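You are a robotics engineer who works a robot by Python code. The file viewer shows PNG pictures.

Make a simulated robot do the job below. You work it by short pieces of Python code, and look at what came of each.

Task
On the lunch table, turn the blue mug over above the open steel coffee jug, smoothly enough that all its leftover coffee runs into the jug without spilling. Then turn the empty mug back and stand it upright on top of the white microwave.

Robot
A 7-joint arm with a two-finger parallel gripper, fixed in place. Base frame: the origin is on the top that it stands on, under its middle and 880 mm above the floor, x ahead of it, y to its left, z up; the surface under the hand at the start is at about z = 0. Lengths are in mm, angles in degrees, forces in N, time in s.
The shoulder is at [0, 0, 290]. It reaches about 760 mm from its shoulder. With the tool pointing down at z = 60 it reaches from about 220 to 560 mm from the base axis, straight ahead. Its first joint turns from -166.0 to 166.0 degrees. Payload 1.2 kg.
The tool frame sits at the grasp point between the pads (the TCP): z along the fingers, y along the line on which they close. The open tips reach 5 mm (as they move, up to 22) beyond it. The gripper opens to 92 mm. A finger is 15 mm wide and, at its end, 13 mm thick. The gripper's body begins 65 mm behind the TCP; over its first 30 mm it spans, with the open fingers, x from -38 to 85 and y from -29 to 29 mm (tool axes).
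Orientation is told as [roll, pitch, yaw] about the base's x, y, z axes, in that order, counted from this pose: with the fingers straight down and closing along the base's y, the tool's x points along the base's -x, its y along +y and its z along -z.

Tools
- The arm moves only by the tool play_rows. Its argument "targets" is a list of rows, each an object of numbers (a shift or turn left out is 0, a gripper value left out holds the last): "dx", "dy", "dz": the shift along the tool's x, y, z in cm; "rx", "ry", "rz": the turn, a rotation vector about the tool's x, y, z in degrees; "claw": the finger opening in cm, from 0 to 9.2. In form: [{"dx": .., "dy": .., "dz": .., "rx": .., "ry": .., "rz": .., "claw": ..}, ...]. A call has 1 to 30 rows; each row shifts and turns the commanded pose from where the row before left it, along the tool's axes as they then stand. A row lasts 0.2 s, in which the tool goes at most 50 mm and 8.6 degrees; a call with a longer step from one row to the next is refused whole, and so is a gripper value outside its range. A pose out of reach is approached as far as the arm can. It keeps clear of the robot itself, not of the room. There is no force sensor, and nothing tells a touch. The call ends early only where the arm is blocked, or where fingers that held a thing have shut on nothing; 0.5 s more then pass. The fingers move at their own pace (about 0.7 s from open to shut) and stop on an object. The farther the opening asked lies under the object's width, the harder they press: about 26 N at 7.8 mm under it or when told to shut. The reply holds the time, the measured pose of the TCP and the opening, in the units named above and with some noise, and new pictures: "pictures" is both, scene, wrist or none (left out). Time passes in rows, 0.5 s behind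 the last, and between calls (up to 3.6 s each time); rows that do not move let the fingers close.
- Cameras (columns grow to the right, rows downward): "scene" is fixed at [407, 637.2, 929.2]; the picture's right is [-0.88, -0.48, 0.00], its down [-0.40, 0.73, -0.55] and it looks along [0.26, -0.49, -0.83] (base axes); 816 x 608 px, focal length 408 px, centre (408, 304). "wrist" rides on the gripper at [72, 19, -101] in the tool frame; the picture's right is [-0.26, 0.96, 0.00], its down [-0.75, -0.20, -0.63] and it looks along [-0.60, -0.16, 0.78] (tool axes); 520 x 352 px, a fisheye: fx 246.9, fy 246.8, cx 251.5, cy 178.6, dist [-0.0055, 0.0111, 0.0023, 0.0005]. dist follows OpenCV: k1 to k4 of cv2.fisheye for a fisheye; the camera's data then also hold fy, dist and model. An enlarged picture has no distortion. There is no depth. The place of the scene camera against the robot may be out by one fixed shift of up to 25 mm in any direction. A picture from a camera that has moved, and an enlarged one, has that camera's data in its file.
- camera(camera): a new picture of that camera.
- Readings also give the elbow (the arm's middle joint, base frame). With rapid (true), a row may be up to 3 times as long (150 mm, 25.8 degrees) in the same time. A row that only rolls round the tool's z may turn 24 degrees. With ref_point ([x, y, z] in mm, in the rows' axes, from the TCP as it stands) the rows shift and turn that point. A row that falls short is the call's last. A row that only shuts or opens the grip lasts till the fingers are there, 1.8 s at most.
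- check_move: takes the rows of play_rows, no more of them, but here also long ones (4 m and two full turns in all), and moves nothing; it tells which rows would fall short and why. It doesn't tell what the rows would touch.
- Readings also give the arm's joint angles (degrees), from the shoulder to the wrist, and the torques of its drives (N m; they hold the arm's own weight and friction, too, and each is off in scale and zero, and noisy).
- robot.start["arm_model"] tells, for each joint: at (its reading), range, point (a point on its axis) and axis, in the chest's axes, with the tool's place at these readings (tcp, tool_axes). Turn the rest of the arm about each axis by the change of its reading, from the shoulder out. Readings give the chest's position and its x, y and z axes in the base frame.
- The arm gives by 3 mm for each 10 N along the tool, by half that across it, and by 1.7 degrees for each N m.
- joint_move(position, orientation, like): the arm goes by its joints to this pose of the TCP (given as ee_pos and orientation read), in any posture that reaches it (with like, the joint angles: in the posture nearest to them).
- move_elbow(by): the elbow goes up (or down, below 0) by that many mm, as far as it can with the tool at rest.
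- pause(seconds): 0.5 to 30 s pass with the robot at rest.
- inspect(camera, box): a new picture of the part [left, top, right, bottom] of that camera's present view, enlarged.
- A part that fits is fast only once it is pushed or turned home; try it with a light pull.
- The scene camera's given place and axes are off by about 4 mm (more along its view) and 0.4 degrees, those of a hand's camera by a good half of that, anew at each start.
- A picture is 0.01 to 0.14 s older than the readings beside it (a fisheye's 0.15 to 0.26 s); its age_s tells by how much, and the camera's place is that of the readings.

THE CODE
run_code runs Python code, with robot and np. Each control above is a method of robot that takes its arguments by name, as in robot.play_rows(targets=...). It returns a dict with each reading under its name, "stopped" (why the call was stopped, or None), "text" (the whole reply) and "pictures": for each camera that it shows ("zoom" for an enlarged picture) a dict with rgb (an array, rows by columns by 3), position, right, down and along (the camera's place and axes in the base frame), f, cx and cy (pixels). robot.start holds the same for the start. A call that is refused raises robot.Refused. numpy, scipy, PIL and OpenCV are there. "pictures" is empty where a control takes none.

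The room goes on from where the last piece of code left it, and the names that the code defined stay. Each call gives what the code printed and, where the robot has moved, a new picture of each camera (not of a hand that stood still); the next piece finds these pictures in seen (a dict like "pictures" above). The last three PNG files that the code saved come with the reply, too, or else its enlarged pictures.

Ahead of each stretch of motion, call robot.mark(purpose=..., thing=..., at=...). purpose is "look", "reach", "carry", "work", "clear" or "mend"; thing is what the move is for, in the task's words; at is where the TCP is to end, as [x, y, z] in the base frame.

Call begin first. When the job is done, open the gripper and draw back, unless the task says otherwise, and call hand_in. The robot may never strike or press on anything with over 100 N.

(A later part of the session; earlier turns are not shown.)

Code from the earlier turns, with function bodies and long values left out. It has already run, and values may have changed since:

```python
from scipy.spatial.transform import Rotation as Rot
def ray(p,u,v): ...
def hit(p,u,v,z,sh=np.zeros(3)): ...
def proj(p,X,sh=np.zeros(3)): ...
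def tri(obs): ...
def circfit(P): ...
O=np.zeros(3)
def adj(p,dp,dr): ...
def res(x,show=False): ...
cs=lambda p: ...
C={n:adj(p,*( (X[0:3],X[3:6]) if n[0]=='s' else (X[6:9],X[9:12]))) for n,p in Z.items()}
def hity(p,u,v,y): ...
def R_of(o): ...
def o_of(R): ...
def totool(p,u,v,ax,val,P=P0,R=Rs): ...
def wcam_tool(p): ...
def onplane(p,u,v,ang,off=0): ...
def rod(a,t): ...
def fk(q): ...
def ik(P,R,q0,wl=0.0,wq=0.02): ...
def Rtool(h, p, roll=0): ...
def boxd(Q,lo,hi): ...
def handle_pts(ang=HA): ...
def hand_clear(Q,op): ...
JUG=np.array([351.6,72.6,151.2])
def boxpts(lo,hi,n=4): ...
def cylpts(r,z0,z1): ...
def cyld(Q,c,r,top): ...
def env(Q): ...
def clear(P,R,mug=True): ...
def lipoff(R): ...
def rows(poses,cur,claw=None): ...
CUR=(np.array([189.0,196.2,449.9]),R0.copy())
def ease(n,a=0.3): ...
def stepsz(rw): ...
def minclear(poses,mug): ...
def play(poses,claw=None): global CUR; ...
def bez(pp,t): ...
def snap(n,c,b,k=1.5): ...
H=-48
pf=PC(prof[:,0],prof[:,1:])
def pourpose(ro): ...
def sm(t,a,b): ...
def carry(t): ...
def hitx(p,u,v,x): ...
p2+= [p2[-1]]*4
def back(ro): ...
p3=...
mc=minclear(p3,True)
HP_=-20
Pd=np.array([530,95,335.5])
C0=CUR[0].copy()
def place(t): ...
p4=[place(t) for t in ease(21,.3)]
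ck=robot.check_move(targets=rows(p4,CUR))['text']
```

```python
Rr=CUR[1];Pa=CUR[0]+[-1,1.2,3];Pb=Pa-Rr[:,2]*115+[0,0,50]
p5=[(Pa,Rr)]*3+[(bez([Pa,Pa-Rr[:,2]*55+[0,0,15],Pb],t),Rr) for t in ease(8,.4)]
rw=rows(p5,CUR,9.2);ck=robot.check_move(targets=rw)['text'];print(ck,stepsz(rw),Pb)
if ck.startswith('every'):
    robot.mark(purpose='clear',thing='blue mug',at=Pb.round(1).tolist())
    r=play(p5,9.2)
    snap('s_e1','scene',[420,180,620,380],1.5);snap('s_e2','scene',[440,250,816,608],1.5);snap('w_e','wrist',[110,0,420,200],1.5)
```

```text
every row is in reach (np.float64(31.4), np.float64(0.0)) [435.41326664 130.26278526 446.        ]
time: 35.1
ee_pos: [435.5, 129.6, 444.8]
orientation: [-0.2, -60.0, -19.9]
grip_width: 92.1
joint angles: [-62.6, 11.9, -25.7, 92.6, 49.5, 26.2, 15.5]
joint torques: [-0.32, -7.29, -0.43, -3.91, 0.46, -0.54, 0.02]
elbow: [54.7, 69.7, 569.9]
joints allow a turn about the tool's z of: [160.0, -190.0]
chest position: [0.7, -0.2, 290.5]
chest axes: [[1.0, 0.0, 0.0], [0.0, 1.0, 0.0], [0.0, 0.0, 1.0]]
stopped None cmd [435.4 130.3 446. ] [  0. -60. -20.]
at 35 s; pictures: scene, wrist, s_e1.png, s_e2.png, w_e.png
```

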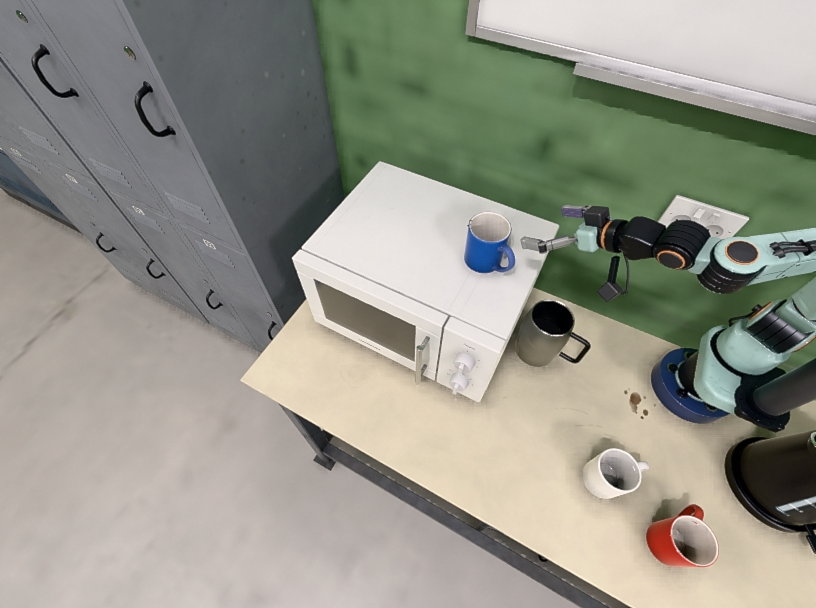

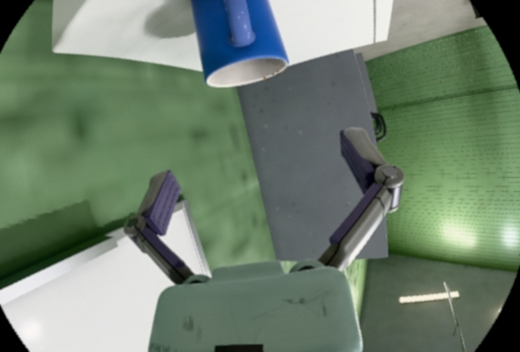

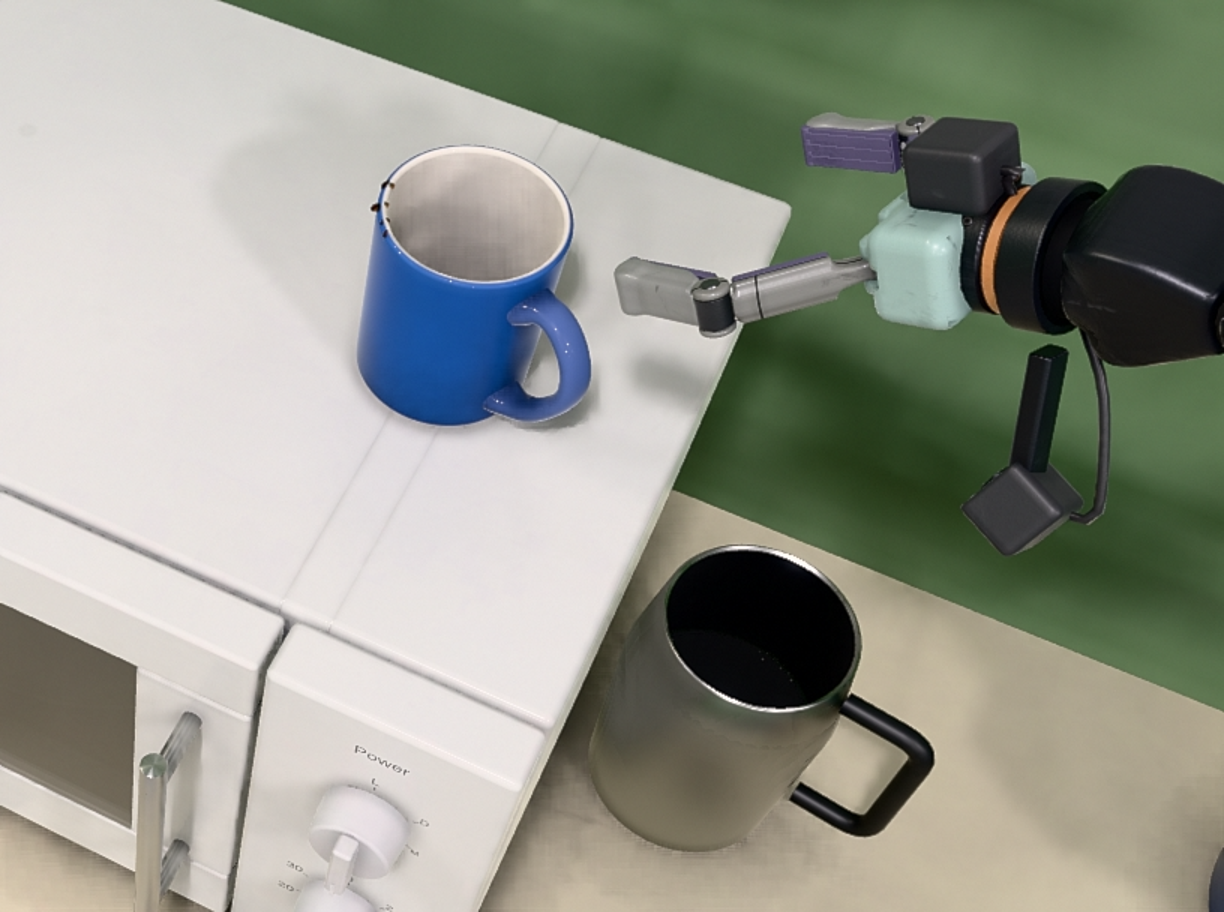

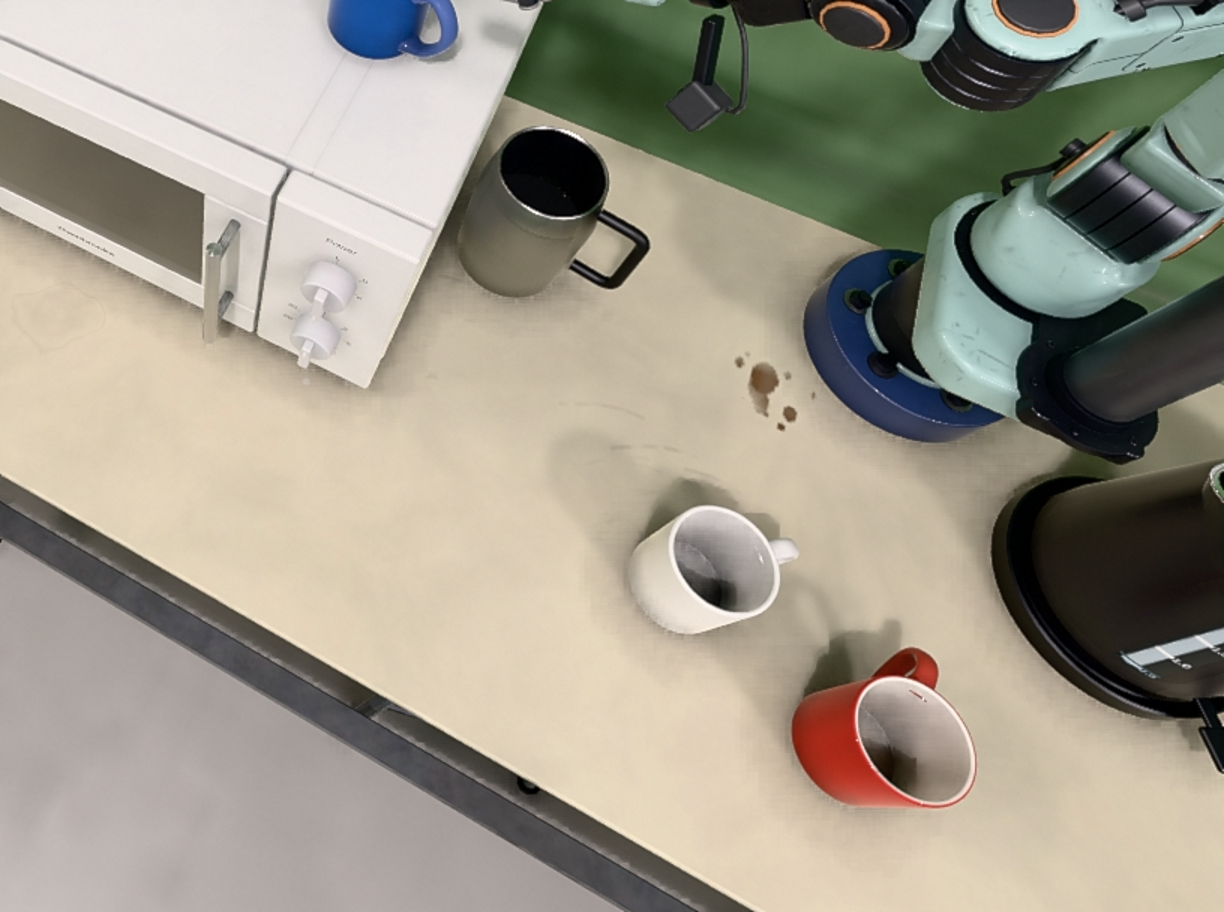

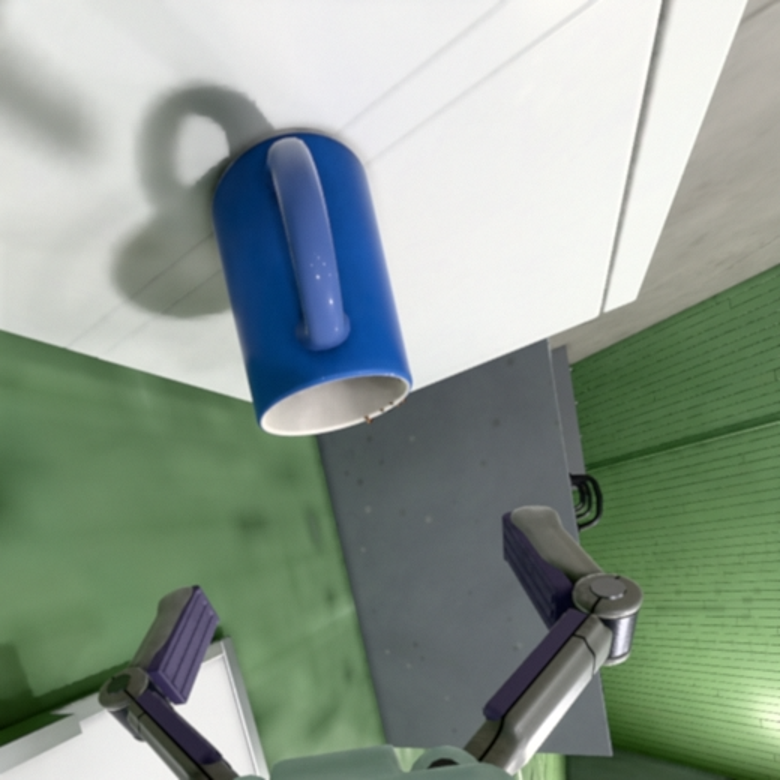

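Request:
hand_in()

```text
Handed in.
```

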